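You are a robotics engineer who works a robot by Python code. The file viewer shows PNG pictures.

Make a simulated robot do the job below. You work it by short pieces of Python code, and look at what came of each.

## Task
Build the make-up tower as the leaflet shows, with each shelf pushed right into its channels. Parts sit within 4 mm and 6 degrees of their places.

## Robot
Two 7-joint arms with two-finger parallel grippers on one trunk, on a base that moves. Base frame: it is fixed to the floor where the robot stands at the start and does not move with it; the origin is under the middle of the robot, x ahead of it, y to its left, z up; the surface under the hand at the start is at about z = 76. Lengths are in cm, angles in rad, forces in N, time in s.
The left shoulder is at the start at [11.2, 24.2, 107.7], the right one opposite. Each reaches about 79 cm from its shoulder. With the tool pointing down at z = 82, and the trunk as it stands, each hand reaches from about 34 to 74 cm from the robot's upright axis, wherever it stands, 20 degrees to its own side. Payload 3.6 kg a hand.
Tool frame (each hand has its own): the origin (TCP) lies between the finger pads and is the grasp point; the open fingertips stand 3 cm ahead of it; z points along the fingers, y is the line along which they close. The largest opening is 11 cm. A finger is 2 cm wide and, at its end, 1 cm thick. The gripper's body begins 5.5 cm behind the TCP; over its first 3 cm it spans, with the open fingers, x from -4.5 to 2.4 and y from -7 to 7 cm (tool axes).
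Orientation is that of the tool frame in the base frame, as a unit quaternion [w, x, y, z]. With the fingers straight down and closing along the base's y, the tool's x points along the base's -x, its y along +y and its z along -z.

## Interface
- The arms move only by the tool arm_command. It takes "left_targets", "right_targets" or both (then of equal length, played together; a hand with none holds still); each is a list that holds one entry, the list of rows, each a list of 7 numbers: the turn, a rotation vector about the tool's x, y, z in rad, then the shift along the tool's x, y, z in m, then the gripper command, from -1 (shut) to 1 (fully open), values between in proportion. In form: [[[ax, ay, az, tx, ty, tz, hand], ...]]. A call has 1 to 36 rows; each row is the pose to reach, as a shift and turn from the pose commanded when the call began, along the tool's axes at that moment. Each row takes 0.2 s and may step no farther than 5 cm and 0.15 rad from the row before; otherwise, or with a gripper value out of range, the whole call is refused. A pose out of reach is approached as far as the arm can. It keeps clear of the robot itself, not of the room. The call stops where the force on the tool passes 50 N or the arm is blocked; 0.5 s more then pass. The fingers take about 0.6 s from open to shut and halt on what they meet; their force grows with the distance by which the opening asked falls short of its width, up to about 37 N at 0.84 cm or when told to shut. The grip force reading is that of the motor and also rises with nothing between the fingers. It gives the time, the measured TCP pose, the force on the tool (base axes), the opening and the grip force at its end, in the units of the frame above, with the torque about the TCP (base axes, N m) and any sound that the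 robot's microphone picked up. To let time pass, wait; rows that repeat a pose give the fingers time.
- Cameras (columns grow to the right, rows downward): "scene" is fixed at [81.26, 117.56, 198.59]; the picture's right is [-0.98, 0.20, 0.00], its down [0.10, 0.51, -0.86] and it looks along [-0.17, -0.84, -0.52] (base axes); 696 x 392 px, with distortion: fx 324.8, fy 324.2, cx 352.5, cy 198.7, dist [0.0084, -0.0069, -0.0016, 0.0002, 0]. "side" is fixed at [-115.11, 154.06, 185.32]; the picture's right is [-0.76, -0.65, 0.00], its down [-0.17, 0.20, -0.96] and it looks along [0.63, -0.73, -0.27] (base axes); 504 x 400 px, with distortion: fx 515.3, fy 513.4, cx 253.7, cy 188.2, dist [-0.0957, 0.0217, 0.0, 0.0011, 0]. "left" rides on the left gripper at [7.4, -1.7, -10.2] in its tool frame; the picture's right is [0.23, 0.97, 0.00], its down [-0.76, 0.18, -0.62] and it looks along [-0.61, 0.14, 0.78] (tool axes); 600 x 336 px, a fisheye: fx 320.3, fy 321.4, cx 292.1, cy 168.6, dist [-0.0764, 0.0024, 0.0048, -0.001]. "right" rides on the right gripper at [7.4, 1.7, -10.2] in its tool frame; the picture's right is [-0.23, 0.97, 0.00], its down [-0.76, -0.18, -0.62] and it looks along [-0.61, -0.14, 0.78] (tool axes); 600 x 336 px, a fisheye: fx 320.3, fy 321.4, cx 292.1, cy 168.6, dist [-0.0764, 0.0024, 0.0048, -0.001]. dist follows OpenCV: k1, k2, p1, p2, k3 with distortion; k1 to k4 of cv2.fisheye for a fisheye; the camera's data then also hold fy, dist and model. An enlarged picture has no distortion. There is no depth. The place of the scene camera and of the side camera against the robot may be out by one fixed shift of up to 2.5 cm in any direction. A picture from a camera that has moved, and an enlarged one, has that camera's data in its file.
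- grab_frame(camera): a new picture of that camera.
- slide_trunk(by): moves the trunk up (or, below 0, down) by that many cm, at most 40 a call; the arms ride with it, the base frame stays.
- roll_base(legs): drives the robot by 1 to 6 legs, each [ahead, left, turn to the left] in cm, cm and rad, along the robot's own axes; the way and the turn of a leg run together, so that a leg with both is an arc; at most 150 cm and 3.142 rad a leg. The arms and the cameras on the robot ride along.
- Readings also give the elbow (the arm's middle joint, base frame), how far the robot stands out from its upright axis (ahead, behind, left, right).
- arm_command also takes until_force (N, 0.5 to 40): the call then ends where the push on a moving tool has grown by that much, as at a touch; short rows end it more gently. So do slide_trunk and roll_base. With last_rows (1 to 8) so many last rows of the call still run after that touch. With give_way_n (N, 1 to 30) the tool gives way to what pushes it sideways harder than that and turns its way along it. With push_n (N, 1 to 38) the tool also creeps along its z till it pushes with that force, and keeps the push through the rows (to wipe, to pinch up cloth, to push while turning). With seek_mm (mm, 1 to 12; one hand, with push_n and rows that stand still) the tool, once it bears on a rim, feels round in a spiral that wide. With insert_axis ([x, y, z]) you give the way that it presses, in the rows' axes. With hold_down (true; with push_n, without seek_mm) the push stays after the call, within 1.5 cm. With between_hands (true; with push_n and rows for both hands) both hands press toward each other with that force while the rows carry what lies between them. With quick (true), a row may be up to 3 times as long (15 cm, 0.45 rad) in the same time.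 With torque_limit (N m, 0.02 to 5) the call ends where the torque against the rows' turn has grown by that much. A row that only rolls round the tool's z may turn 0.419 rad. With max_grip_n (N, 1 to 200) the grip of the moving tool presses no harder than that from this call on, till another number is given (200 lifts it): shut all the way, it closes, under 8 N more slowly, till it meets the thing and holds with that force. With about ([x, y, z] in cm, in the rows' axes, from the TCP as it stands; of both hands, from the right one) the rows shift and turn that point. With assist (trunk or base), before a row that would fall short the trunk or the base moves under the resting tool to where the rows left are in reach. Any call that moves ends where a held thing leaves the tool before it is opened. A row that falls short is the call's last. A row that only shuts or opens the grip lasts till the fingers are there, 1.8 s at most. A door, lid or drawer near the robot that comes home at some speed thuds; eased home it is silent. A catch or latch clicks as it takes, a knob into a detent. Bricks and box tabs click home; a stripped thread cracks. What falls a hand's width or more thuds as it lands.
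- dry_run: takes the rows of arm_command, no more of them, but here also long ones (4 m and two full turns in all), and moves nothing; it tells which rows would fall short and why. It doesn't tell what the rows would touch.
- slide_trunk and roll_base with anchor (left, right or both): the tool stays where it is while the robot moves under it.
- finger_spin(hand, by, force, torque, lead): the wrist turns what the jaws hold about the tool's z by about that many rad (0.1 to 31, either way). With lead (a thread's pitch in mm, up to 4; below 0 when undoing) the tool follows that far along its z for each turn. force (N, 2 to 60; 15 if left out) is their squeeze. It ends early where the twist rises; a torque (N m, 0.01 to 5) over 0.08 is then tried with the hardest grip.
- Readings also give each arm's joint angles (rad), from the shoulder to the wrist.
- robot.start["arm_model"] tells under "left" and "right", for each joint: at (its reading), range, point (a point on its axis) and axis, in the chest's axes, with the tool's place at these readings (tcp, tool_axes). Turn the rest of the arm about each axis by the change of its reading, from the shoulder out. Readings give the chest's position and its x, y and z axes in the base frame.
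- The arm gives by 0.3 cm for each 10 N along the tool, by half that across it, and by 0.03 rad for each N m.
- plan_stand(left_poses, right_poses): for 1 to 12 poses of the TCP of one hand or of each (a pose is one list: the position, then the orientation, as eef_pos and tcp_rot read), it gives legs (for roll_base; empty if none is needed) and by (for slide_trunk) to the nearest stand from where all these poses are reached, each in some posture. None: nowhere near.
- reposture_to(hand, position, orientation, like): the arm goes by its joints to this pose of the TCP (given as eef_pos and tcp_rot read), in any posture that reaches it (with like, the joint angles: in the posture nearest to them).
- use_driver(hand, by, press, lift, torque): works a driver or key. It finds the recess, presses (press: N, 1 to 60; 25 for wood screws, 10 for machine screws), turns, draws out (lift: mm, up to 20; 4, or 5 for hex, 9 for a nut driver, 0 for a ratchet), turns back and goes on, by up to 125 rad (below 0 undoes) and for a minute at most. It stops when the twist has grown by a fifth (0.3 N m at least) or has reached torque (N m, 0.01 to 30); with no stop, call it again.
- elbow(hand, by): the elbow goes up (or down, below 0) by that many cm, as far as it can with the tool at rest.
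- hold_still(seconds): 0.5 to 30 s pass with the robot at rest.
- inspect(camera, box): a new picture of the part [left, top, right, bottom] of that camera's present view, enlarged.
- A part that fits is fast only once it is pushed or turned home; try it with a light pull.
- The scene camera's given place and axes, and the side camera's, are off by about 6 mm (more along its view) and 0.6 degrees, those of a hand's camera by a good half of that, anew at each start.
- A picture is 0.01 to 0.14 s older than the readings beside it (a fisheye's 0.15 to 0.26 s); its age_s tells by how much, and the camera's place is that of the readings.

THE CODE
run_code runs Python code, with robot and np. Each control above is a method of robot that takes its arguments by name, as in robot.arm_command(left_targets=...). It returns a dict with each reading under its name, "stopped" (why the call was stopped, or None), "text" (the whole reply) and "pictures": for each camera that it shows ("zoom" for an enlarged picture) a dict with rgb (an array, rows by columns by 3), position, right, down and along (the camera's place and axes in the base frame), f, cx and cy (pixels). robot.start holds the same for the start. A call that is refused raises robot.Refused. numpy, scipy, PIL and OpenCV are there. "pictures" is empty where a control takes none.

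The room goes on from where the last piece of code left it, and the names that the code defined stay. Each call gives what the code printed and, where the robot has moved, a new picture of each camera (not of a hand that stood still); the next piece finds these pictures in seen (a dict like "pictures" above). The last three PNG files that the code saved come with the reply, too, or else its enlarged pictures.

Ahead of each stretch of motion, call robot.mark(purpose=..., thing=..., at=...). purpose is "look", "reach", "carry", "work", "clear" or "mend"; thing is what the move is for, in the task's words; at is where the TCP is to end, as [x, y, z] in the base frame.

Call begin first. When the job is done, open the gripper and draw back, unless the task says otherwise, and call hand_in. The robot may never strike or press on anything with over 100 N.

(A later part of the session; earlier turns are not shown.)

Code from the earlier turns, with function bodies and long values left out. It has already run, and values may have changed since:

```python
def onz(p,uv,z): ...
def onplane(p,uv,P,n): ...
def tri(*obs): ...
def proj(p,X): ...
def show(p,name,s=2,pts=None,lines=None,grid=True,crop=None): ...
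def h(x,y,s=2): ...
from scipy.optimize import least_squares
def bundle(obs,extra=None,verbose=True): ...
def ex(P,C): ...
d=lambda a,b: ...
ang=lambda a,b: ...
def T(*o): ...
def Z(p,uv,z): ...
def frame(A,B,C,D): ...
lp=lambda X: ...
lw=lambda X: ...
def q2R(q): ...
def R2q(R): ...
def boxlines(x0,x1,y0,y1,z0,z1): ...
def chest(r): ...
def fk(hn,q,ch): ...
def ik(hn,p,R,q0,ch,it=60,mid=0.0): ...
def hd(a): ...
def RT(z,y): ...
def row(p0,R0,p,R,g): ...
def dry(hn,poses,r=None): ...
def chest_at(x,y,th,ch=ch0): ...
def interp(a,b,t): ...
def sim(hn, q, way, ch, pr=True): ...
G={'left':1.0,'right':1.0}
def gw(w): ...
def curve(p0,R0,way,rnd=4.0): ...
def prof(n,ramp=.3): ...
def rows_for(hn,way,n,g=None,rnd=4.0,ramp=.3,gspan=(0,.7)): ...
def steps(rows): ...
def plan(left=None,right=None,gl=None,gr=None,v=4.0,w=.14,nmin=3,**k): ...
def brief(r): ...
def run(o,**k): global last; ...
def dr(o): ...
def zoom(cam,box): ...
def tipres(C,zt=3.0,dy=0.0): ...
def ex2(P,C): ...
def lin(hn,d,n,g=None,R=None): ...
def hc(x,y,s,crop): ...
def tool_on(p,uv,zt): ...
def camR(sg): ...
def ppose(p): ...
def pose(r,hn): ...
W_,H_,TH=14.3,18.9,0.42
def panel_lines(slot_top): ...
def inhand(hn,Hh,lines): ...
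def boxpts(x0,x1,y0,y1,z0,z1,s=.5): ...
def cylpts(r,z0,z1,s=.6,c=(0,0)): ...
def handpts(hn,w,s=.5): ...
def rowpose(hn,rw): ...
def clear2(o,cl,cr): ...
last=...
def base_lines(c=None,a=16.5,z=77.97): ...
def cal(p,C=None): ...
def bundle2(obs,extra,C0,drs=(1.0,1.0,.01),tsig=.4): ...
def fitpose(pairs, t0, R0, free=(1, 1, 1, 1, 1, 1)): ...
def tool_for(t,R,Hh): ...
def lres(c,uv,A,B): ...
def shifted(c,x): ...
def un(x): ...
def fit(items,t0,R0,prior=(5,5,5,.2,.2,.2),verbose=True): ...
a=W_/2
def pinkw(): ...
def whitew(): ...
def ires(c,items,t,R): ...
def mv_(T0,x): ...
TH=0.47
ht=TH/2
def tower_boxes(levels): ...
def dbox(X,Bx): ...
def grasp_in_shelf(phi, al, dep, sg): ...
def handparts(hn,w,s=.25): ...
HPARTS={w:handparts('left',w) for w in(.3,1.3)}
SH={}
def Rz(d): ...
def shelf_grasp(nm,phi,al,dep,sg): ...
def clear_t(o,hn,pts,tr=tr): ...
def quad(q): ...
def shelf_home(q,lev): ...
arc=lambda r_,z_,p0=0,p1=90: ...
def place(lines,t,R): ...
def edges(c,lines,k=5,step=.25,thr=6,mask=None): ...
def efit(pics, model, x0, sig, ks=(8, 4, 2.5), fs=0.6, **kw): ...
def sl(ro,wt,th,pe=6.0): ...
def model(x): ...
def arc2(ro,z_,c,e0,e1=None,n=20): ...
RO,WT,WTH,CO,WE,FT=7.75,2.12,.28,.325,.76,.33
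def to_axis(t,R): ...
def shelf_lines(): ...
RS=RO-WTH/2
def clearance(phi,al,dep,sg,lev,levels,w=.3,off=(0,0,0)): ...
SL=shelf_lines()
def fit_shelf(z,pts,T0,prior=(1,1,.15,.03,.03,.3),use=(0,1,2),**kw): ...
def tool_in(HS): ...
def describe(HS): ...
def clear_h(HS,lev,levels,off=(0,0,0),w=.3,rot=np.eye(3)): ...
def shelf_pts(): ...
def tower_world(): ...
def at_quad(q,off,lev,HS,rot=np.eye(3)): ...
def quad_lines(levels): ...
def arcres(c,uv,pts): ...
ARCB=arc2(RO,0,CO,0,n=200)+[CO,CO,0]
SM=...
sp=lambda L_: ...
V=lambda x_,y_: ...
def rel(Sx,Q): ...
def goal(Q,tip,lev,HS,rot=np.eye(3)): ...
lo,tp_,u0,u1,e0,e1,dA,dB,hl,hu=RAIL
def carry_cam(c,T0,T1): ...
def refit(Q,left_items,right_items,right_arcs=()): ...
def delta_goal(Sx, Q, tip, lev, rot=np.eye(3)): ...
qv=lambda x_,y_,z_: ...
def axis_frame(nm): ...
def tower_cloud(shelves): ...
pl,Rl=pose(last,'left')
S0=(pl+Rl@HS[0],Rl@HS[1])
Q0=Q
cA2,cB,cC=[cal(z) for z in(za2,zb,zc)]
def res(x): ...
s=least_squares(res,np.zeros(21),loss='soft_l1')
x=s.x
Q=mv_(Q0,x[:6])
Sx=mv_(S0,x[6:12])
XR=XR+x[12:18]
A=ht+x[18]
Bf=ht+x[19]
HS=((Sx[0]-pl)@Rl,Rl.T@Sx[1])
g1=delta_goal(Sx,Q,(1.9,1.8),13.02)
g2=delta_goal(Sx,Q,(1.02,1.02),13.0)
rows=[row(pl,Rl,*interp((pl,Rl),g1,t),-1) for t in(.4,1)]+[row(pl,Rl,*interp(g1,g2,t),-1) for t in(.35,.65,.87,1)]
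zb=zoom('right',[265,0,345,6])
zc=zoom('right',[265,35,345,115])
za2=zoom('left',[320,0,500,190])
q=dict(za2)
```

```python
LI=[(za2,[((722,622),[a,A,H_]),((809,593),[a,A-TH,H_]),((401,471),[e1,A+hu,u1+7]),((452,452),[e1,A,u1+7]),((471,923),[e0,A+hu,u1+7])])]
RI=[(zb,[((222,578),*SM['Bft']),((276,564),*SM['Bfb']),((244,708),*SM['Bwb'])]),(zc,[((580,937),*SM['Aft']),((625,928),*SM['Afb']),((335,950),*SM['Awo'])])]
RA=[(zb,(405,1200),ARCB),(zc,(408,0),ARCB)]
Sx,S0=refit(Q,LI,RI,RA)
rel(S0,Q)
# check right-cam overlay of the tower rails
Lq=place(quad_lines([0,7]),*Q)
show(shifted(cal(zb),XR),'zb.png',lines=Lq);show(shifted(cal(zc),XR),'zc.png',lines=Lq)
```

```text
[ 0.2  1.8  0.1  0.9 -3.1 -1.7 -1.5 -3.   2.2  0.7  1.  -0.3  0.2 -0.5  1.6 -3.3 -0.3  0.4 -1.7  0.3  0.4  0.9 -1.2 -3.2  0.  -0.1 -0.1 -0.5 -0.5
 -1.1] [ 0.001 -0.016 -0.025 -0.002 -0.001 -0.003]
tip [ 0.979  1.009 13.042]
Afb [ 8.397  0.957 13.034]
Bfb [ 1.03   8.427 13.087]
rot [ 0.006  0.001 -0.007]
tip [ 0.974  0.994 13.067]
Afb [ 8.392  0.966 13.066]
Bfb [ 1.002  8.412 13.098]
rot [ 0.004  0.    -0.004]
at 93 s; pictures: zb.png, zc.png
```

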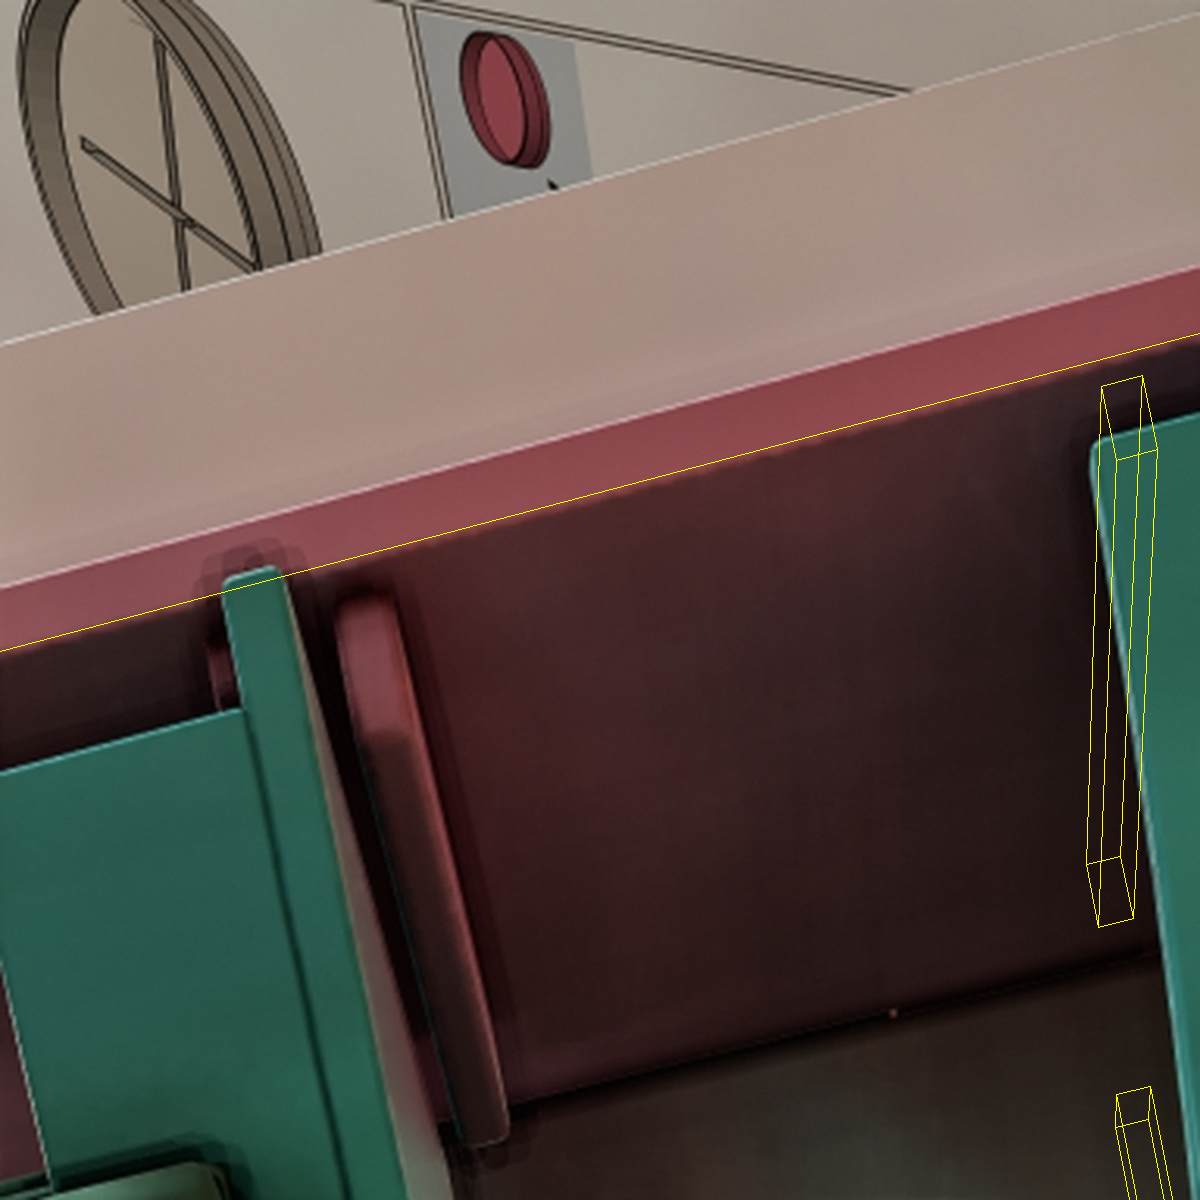

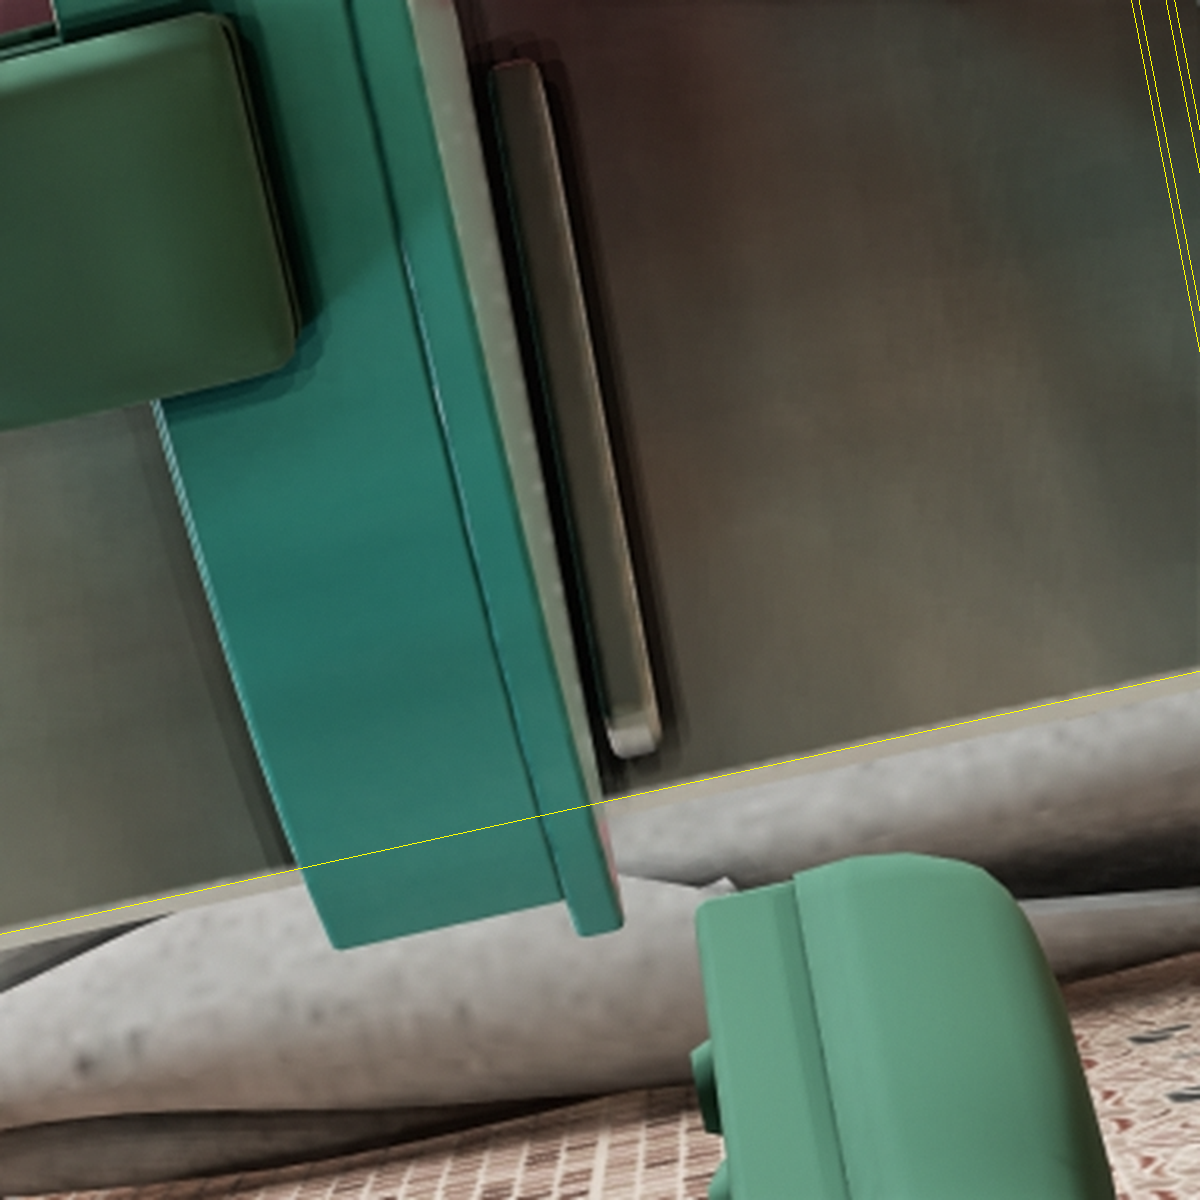

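```python
Lq=place(quad_lines([12.86]),*Q)+place(SL,*Sx)
show(shifted(cal(zb),XR),'zb.png',lines=Lq,s=3,crop=(50,250,350,600));show(shifted(cal(zc),XR),'zc.png',lines=Lq,s=2)
```

```text
at 93 s; pictures: zb.png, zc.png
```

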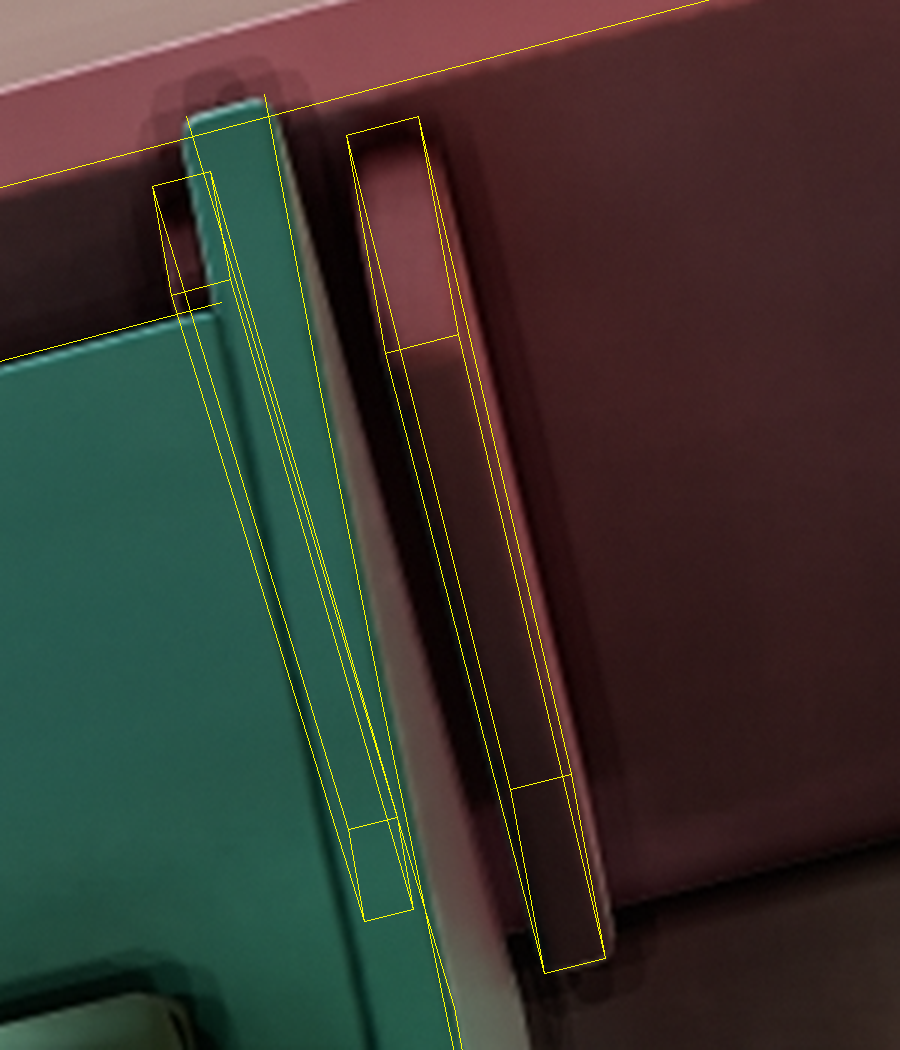

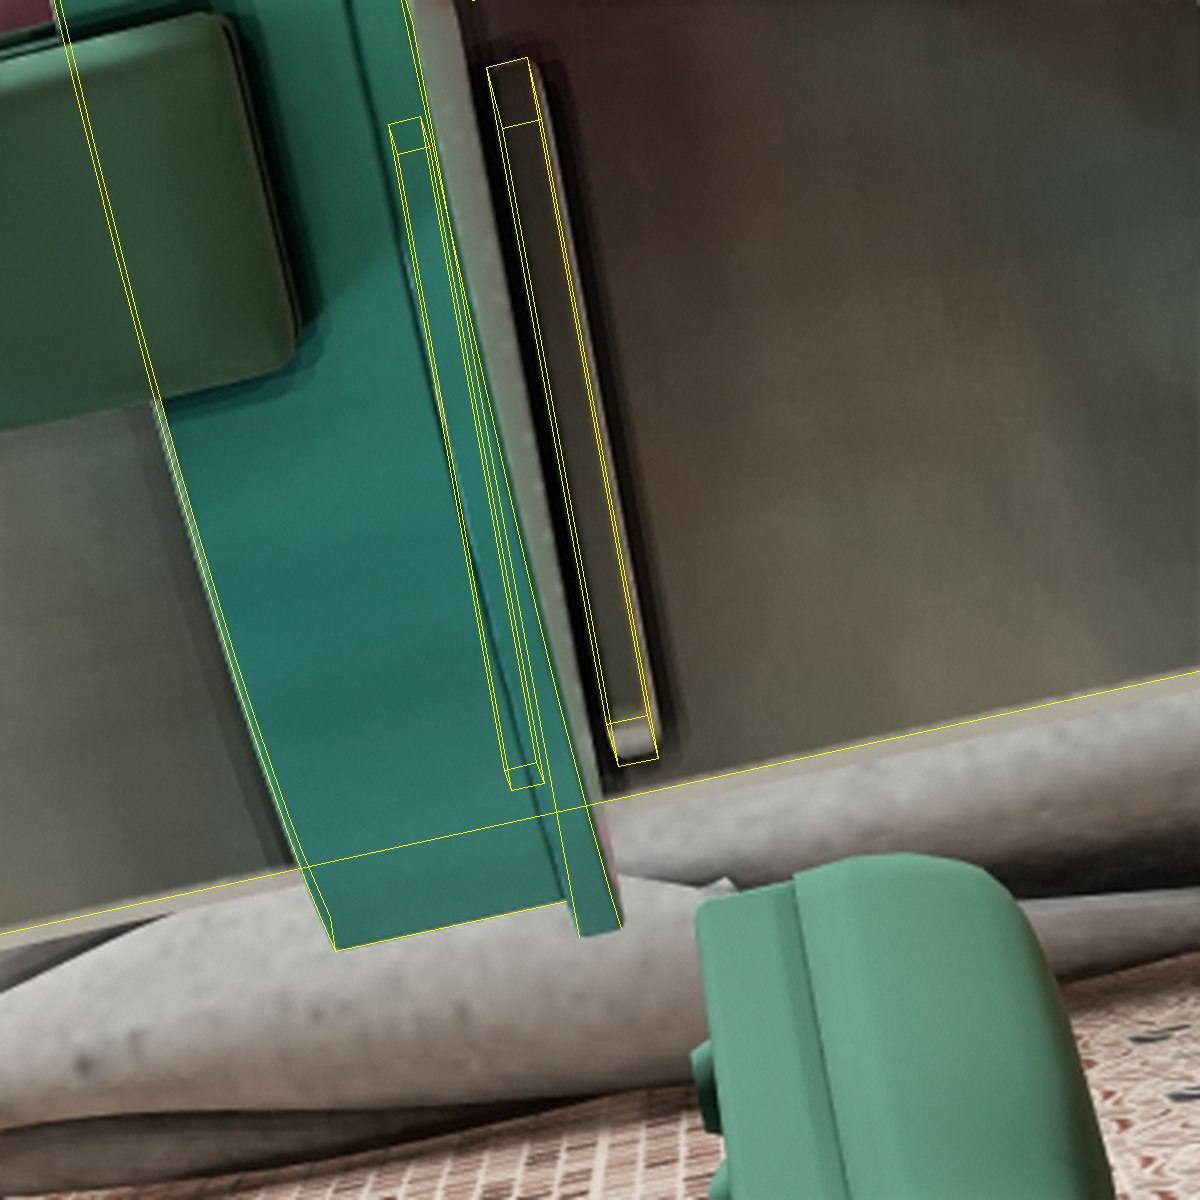

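```python
pl,Rl=pose(last,'left')
way=[qv(-.04,-.04,-.08),qv(-.12,-.12,-.12),qv(-.25,-.25,-.12),qv(-.38,-.39,-.12),qv(-.5,-.52,-.12),qv(-.6,-.62,-.12),qv(-.66,-.69,-.12)]
robot.mark(purpose='work',thing='second shelf into its channels',at=list(pl+way[-1]))
r=run({'left_targets':[[row(pl,Rl,pl+d,Rl,G['left']) for d in way]]},until_force=2.5)
zb=zoom('right',[265,0,345,6]);zc=zoom('right',[265,35,345,115]);za2=zoom('left',[320,0,500,190])
show(zb,'zb.png');show(zc,'zc.png');show(za2,'za2.png')
```

```text
t 94.1 stopped stopped in row 3 (left hand): the force on the tool changed by as much as was asked; the commanded pose now lies on the row's line, as far along as the tool got
left [57.25, -28.36, 93.76] [0.0, 0.167, 0.986, 0.001] F [0.5, 0.0, -0.2] T [0.0, 0.0, 0.03] w 0.25 gf 36.7 q [1.768, -0.03, -1.25, 1.086, 2.194, -2.299, 1.286] elb [35.42, -10.48, 106.29]
right [49.66, -45.29, 90.04] [-0.688, 0.689, -0.16, 0.161] F [0.2, 0.7, 1.4] T [-0.03, -0.02, 0.0] w 2.58 gf 0.2 q [0.007, 0.592, -0.026, 2.351, -1.895, 0.606, 0.695] elb [20.16, -80.06, 81.62]
left joints allow a turn about the tool's z of: [4.538, -2.269] | robot x, y, heading: [0.99, -42.62, 0.296] | chest position: [9.82, -40.0, 108.03] | stopped in row 3 (left hand): the force on the tool changed by as much as was asked; the commanded pose now lies on the row's line, as far along as the tool got
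at 94 s; pictures: scene, side, zb.png, zc.png, za2.png
```

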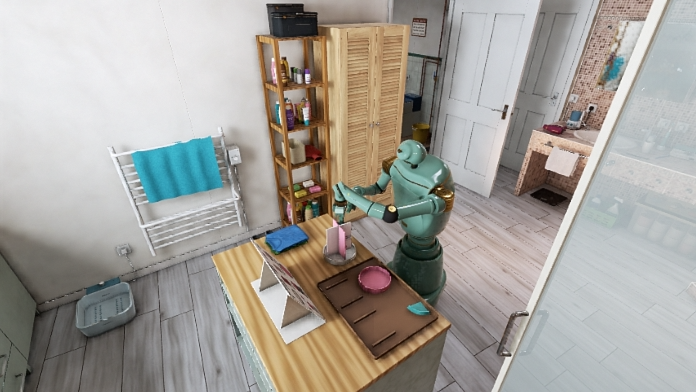

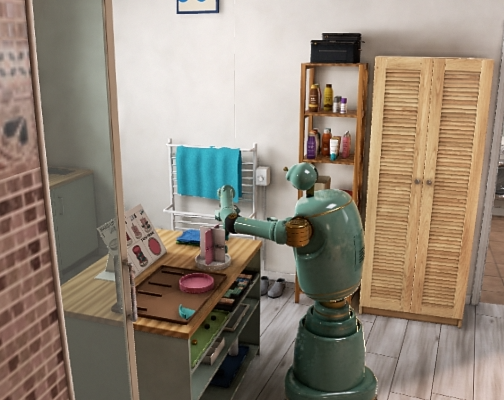

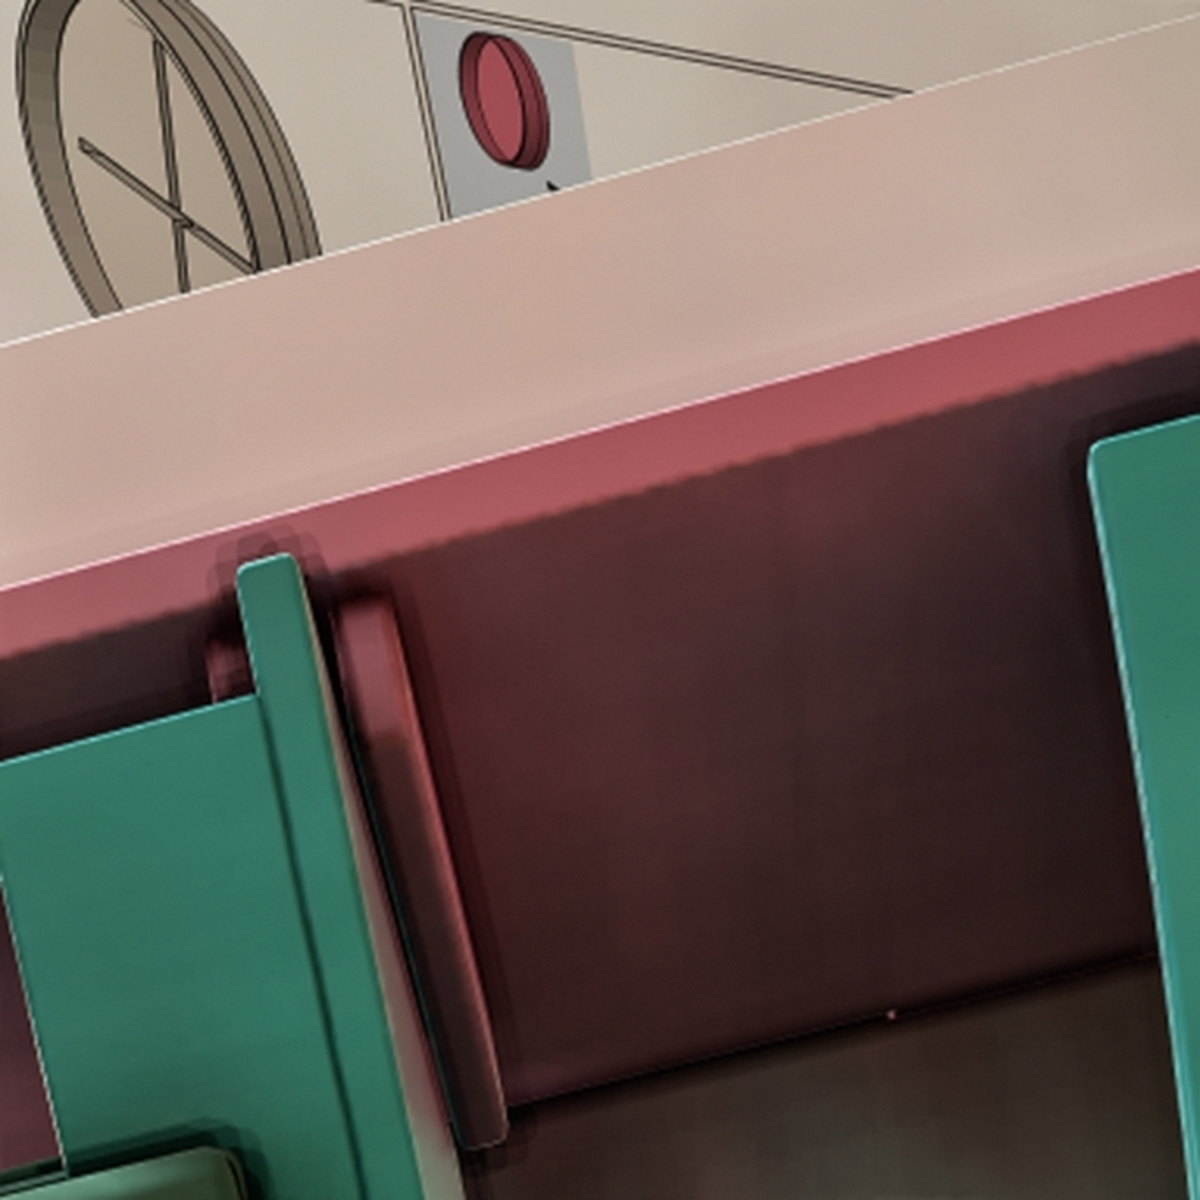

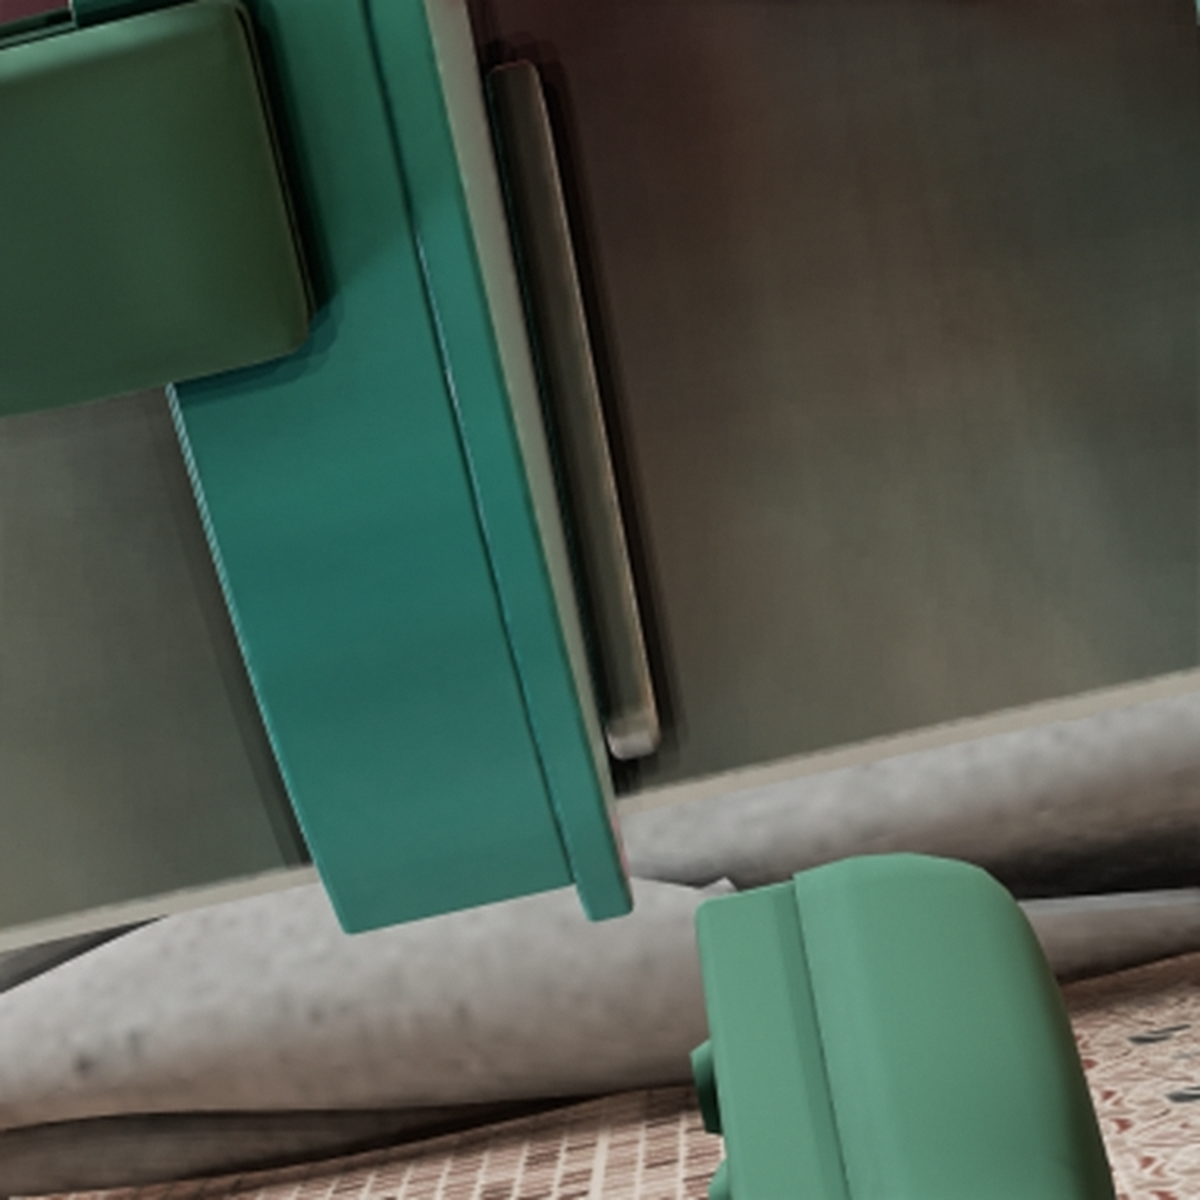

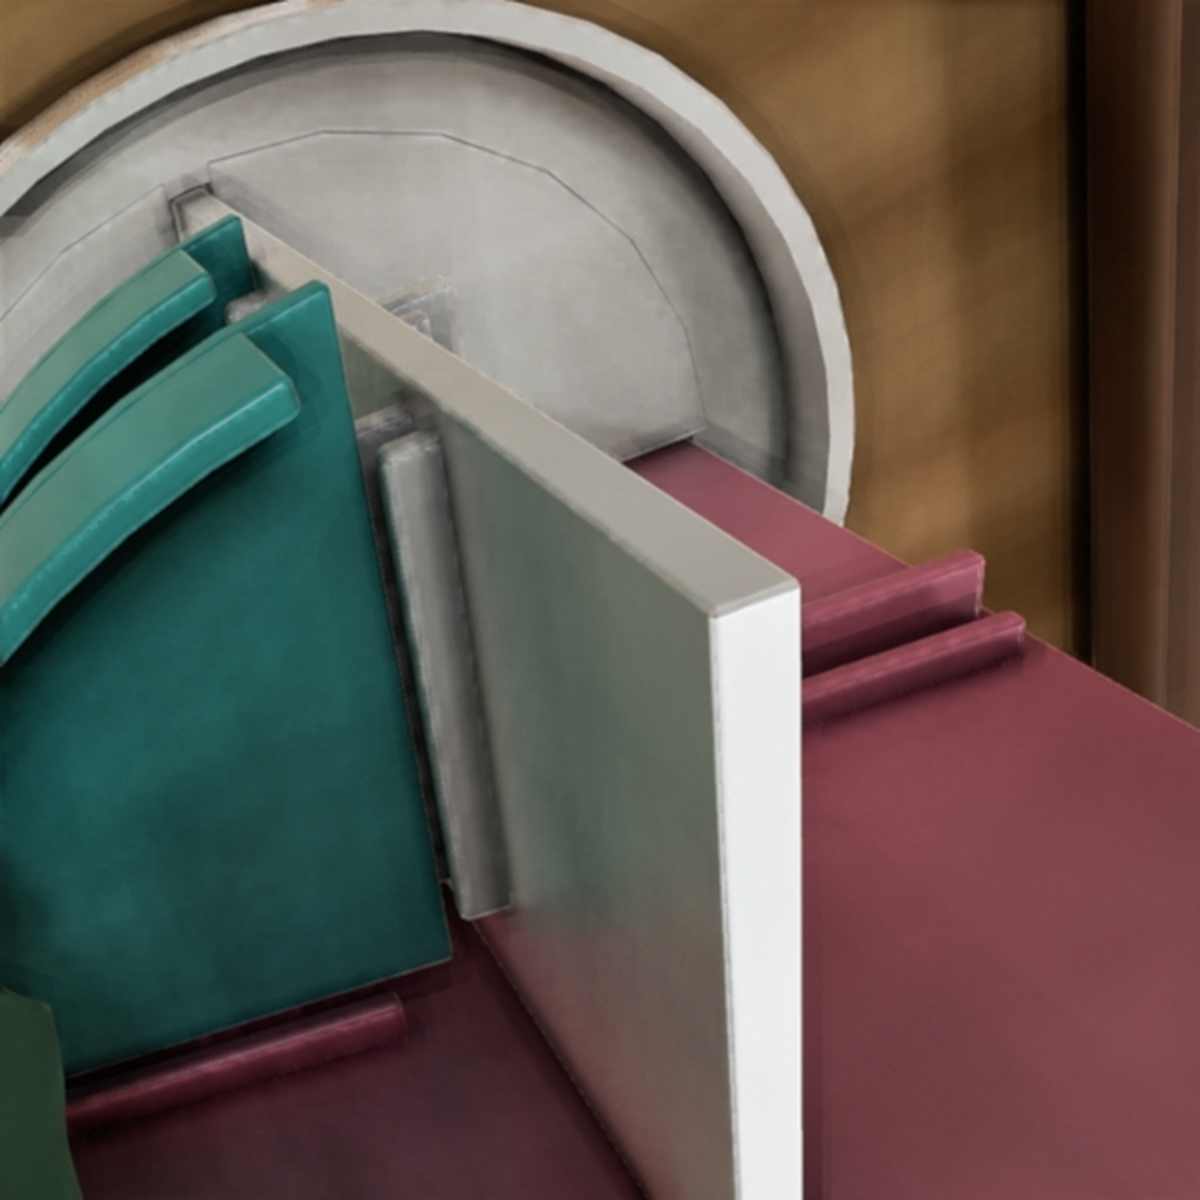

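```python
LI=[(za2,[((712,614),[a,A,H_]),((800,584),[a,A-TH,H_]),((391,461),[e1,A+hu,u1+7]),((442,443),[e1,A,u1+7]),((462,919),[e0,A+hu,u1+7])])]
RI=[(zb,[((236,564),*SM['Bft']),((291,551),*SM['Bfb']),((256,694),*SM['Bwb'])]),(zc,[((590,921),*SM['Aft']),((635,911),*SM['Afb']),((346,936),*SM['Awo'])])]
Sx,S0=refit(Q,LI,RI,[(zc,(426,0),ARCB)])
```

```text
[ 0.1  1.5  0.2  0.7 -3.2 -0.4 -1.4 -2.5  3.3  1.2  0.6 -0.1 -0.7 -0.7  2.3 -3.2 -0.3  0.4 -1.8  0.8  0.4 -0.  -4.1  0.3  0.1 -0.2 -0.3  0.  -1.7] [ 0.08   0.015 -0.054 -0.001  0.    -0.005]
tip [ 0.845  0.928 12.959]
Afb [ 8.263  0.861 12.942]
Bfb [ 0.913  8.346 12.999]
rot [ 0.005  0.002 -0.009]
at 94 s; pictures: none, as the robot has not moved
```

```python
pl,Rl=pose(last,'left')
d=qv(-.56,-.62,0)
robot.mark(purpose='work',thing='second shelf into its channels',at=list(pl+d))
r=run({'left_targets':[lin('left',d,5)]},until_force=4.5)
zb=zoom('right',[265,0,345,6]);zc=zoom('right',[265,35,345,115]);za2=zoom('left',[320,0,500,190])
show(zb,'zb.png');show(zc,'zc.png');show(za2,'za2.png')
```

```text
t 95.5 stopped None
left [57.58, -27.56, 93.76] [-0.001, 0.165, 0.986, 0.001] F [-0.3, -0.4, 1.8] T [0.06, 0.08, 0.03] w 0.25 gf 36.9 q [1.768, -0.024, -1.246, 1.07, 2.19, -2.302, 1.267] elb [35.13, -10.48, 106.31]
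right [49.65, -45.31, 90.04] [-0.688, 0.689, -0.16, 0.161] F [0.0, 0.4, 0.3] T [0.0, -0.02, 0.0] w 2.58 gf 0.1 q [0.007, 0.592, -0.026, 2.351, -1.895, 0.606, 0.695] elb [20.16, -80.06, 81.62]
left joints allow a turn about the tool's z of: [4.538, -2.269] | robot x, y, heading: [0.99, -42.62, 0.296] | chest position: [9.8, -40.02, 108.03]
at 95 s; pictures: scene, left, side, zb.png, zc.png, za2.png
```

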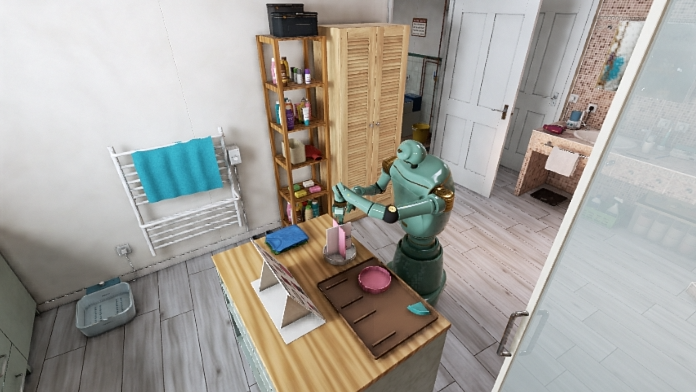

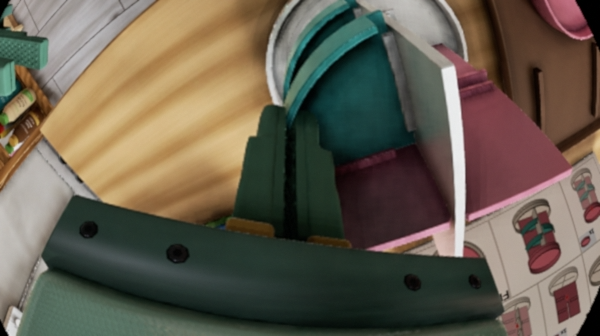

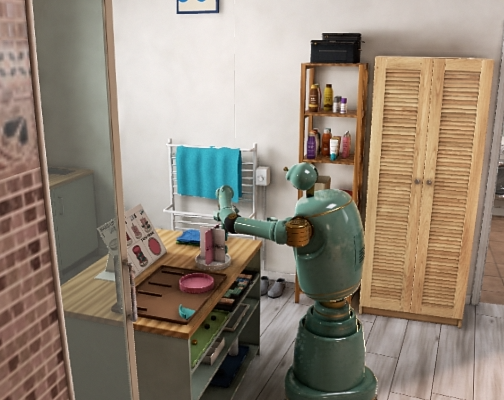

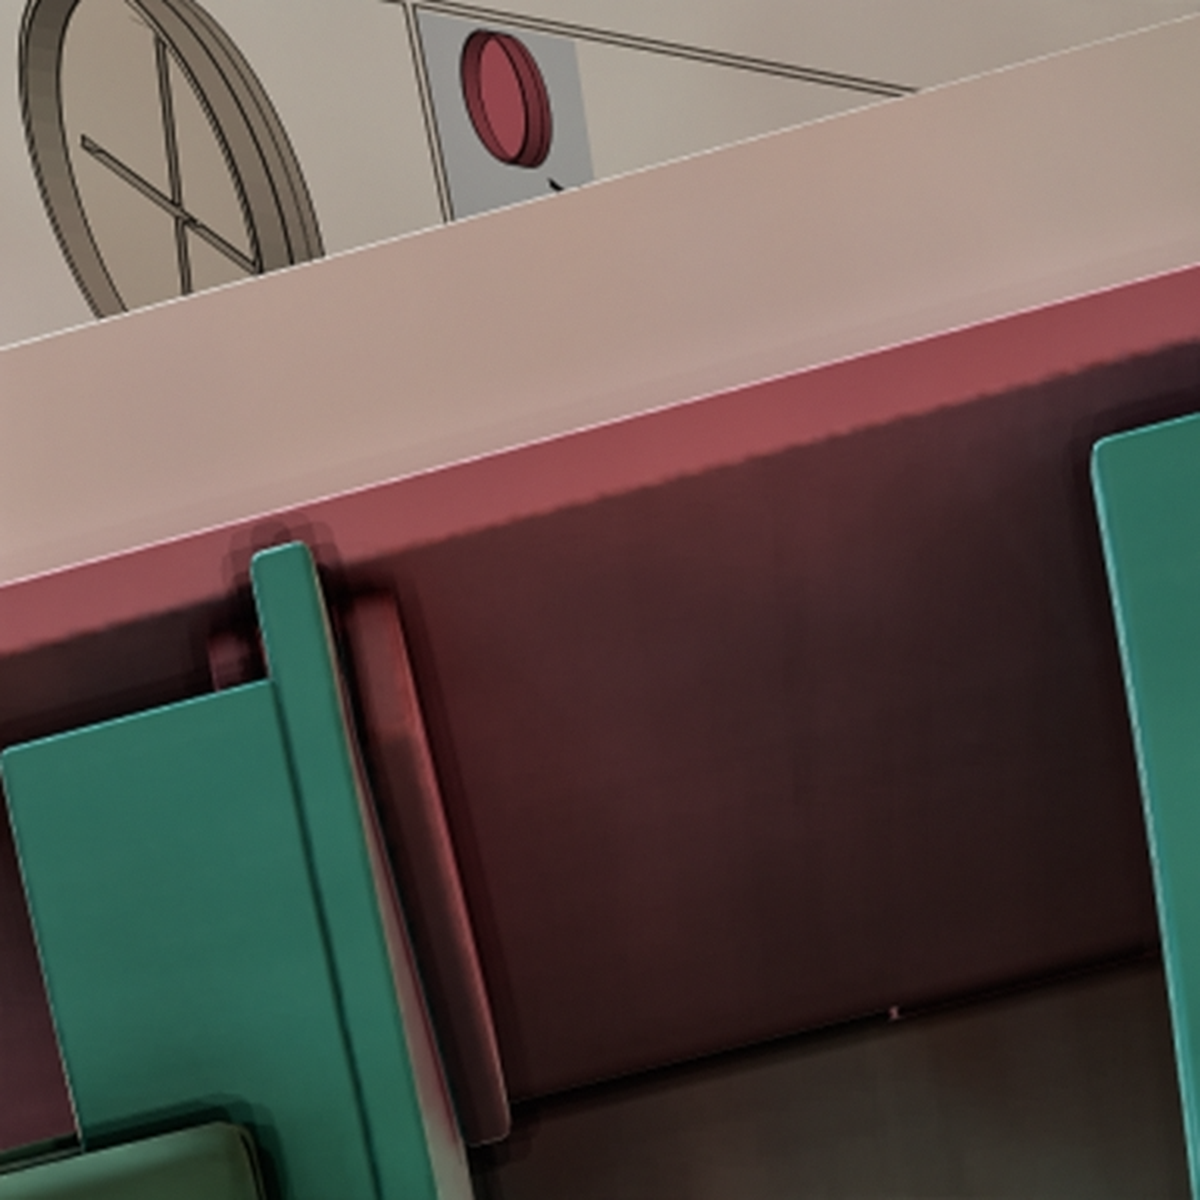

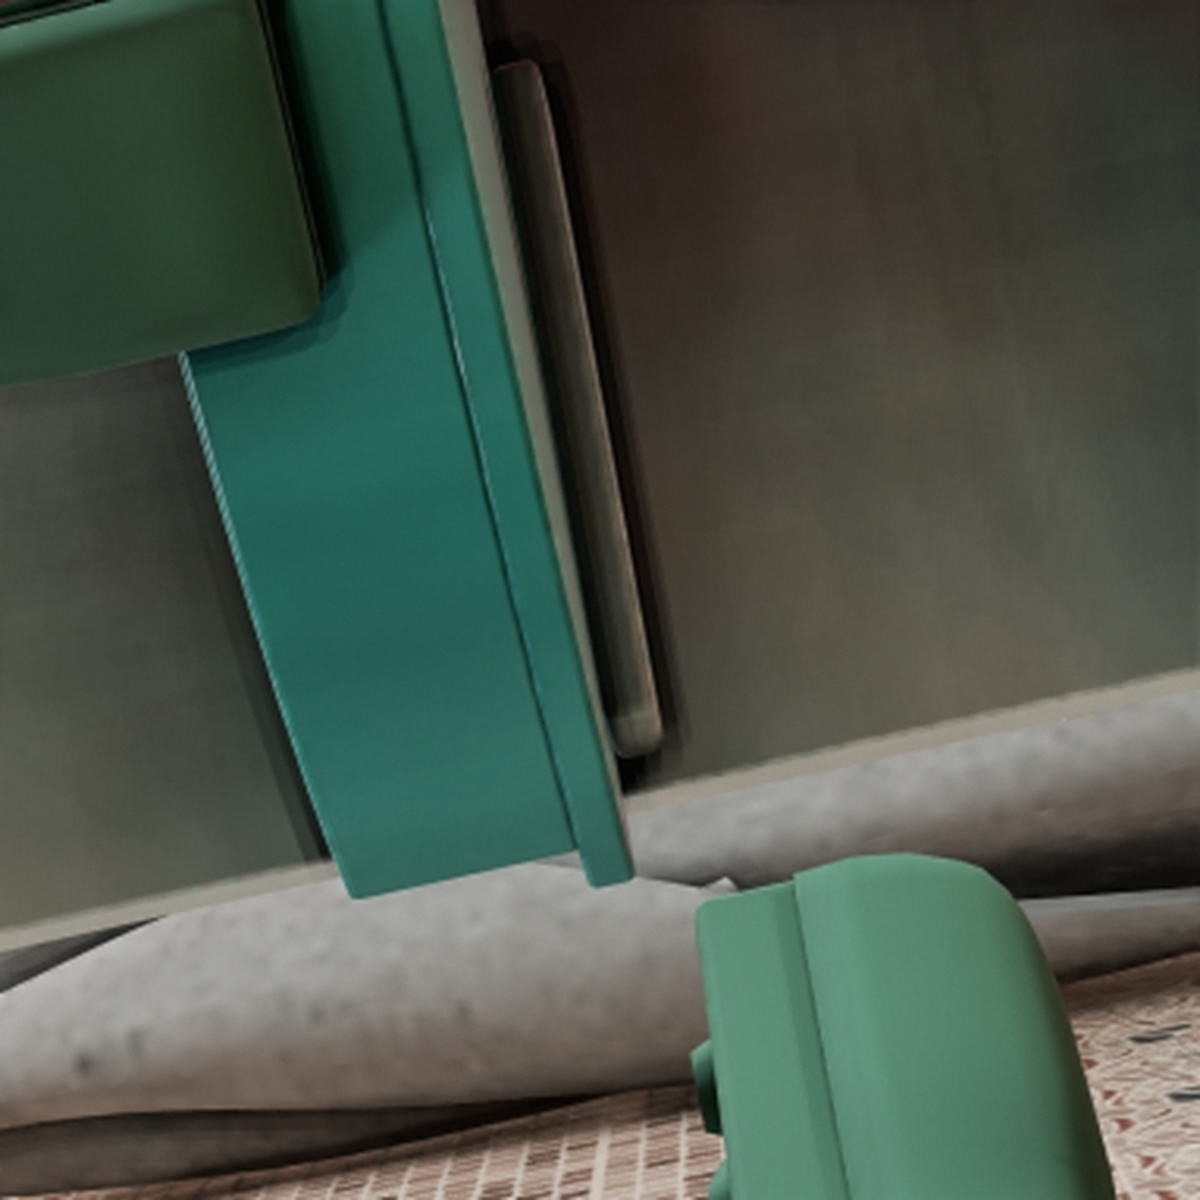

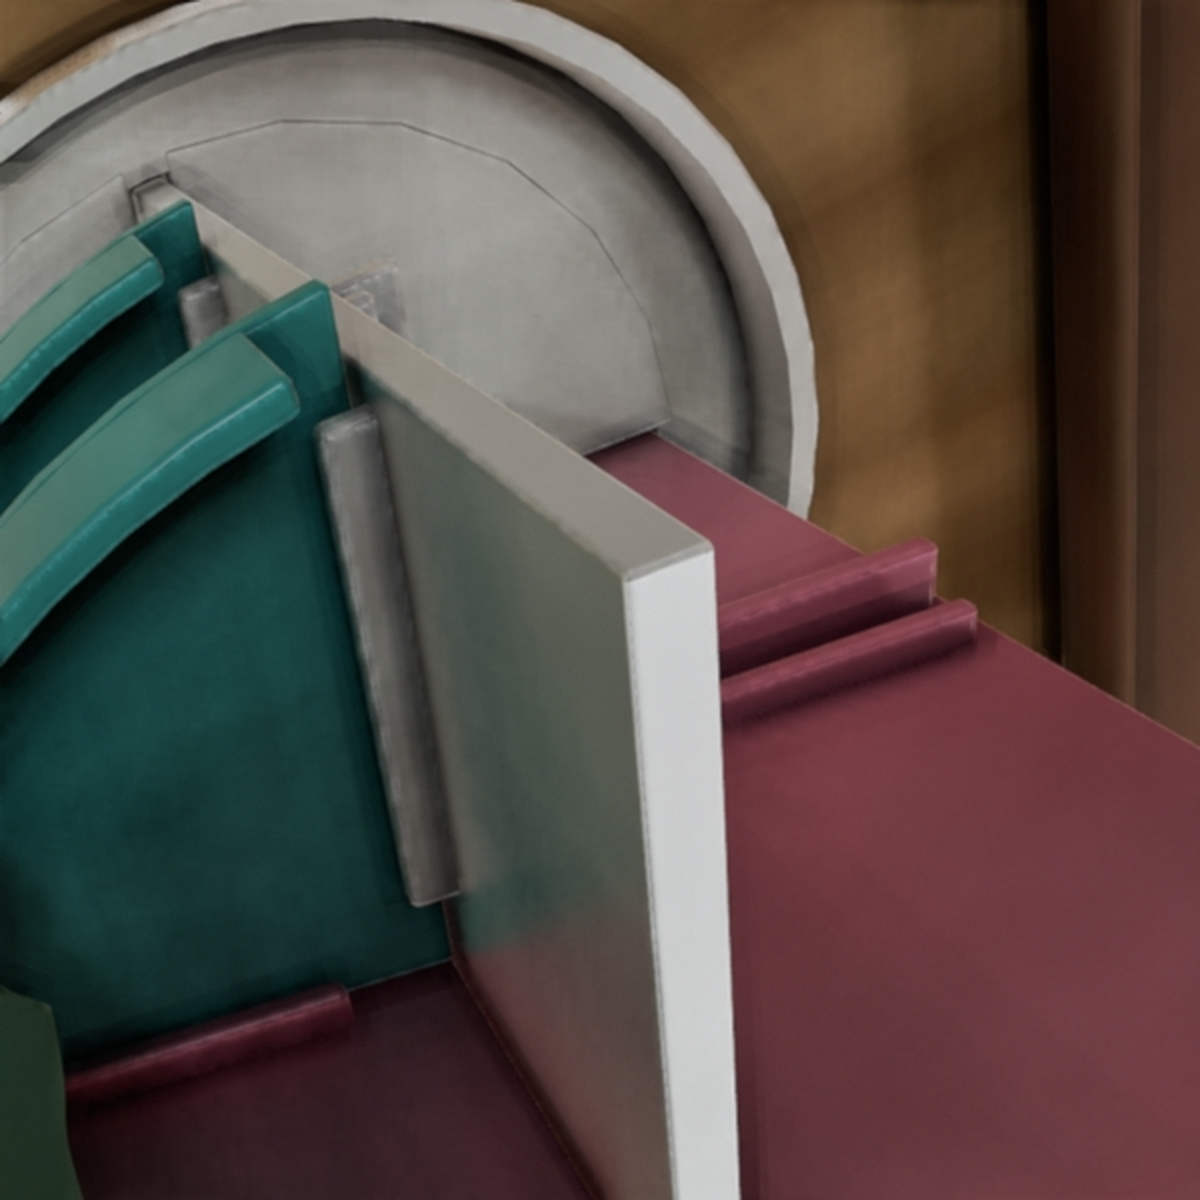

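```python
LI=[(za2,[((625,580),[a,A,H_]),((713,545),[a,A-TH,H_]),((326,433),[e1,A+hu,u1+7]),((376,414),[e1,A,u1+7]),((416,904),[e0,A+hu,u1+7])])]
RI=[(zb,[((251,554),*SM['Bft']),((304,541),*SM['Bfb']),((270,680),*SM['Bwb']),((3,750),*SM['Bwo'])]),(zc,[((592,888),*SM['Aft']),((637,878),*SM['Afb']),((353,900),*SM['Awo'])])]
Sx,S0=refit(Q,LI,RI,[(zc,(438,0),ARCB)])
zt=zoom('left',[385,105,435,155]);show(zt,'zt.png')
print(SH, RS, WT, HPARTS.keys(), [ (k,v.min(0),v.max(0)) for k,v in HPARTS[.3].items()])
describe(HS)
```

```text
[-0.3  0.8 -0.2  1.3 -1.9  2.7  0.4  0.5  5.8  1.1  1.  -0.3  0.3 -0.7  3.  -1.7 -1.9 -0.4 -0.9 -0.9 -2.7 -0.3 -0.5  0.1 -2.6  0.9 -1.2 -0.4  0.5
 -0.5 -7.7] [ 0.261 -0.357 -0.112  0.001 -0.001 -0.023]
tip [ 0.437  0.548 12.915]
Afb [ 7.853  0.359 12.914]
Bfb [ 0.626  7.964 12.921]
rot [ 0.001  0.    -0.025]
{'s1': (array([45.865, 22.92 , 76.59 ]), np.float64(201.76190833376438)), 's2': (array([43.56 , 32.164, 76.59 ]), np.float64(197.495816904805)), 's3': (array([28.449, 21.217, 76.59 ]), np.float64(13.744783576551804))} 7.61 2.12 dict_keys([0.3, 1.3]) [('fin', array([-1.3 , -1.75, -5.5 ]), array([1.3 , 1.75, 3.  ])), ('house', array([ -2.4 ,  -5.45, -10.6 ]), array([ 2.4 ,  5.45, -5.5 ])), ('box', array([-4.5, -1.8, -9.9]), array([-2.3,  1.8, -5.9])), ('cam', array([  6.6,  -3.2, -12.7]), array([10. , -0.2, -8.7])), ('wrist', array([ -5.2  ,  -5.191, -24.   ]), array([  5.2  ,   5.191, -10.6  ]))]
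tips at [4.181 6.252 1.201] phi 56.23015894541075 r 7.521097521145716 closing dir 54.76576200238784 y_z 0.0066446498504456435 lean 0.5360644607116524
at 95 s; pictures: zt.png
```

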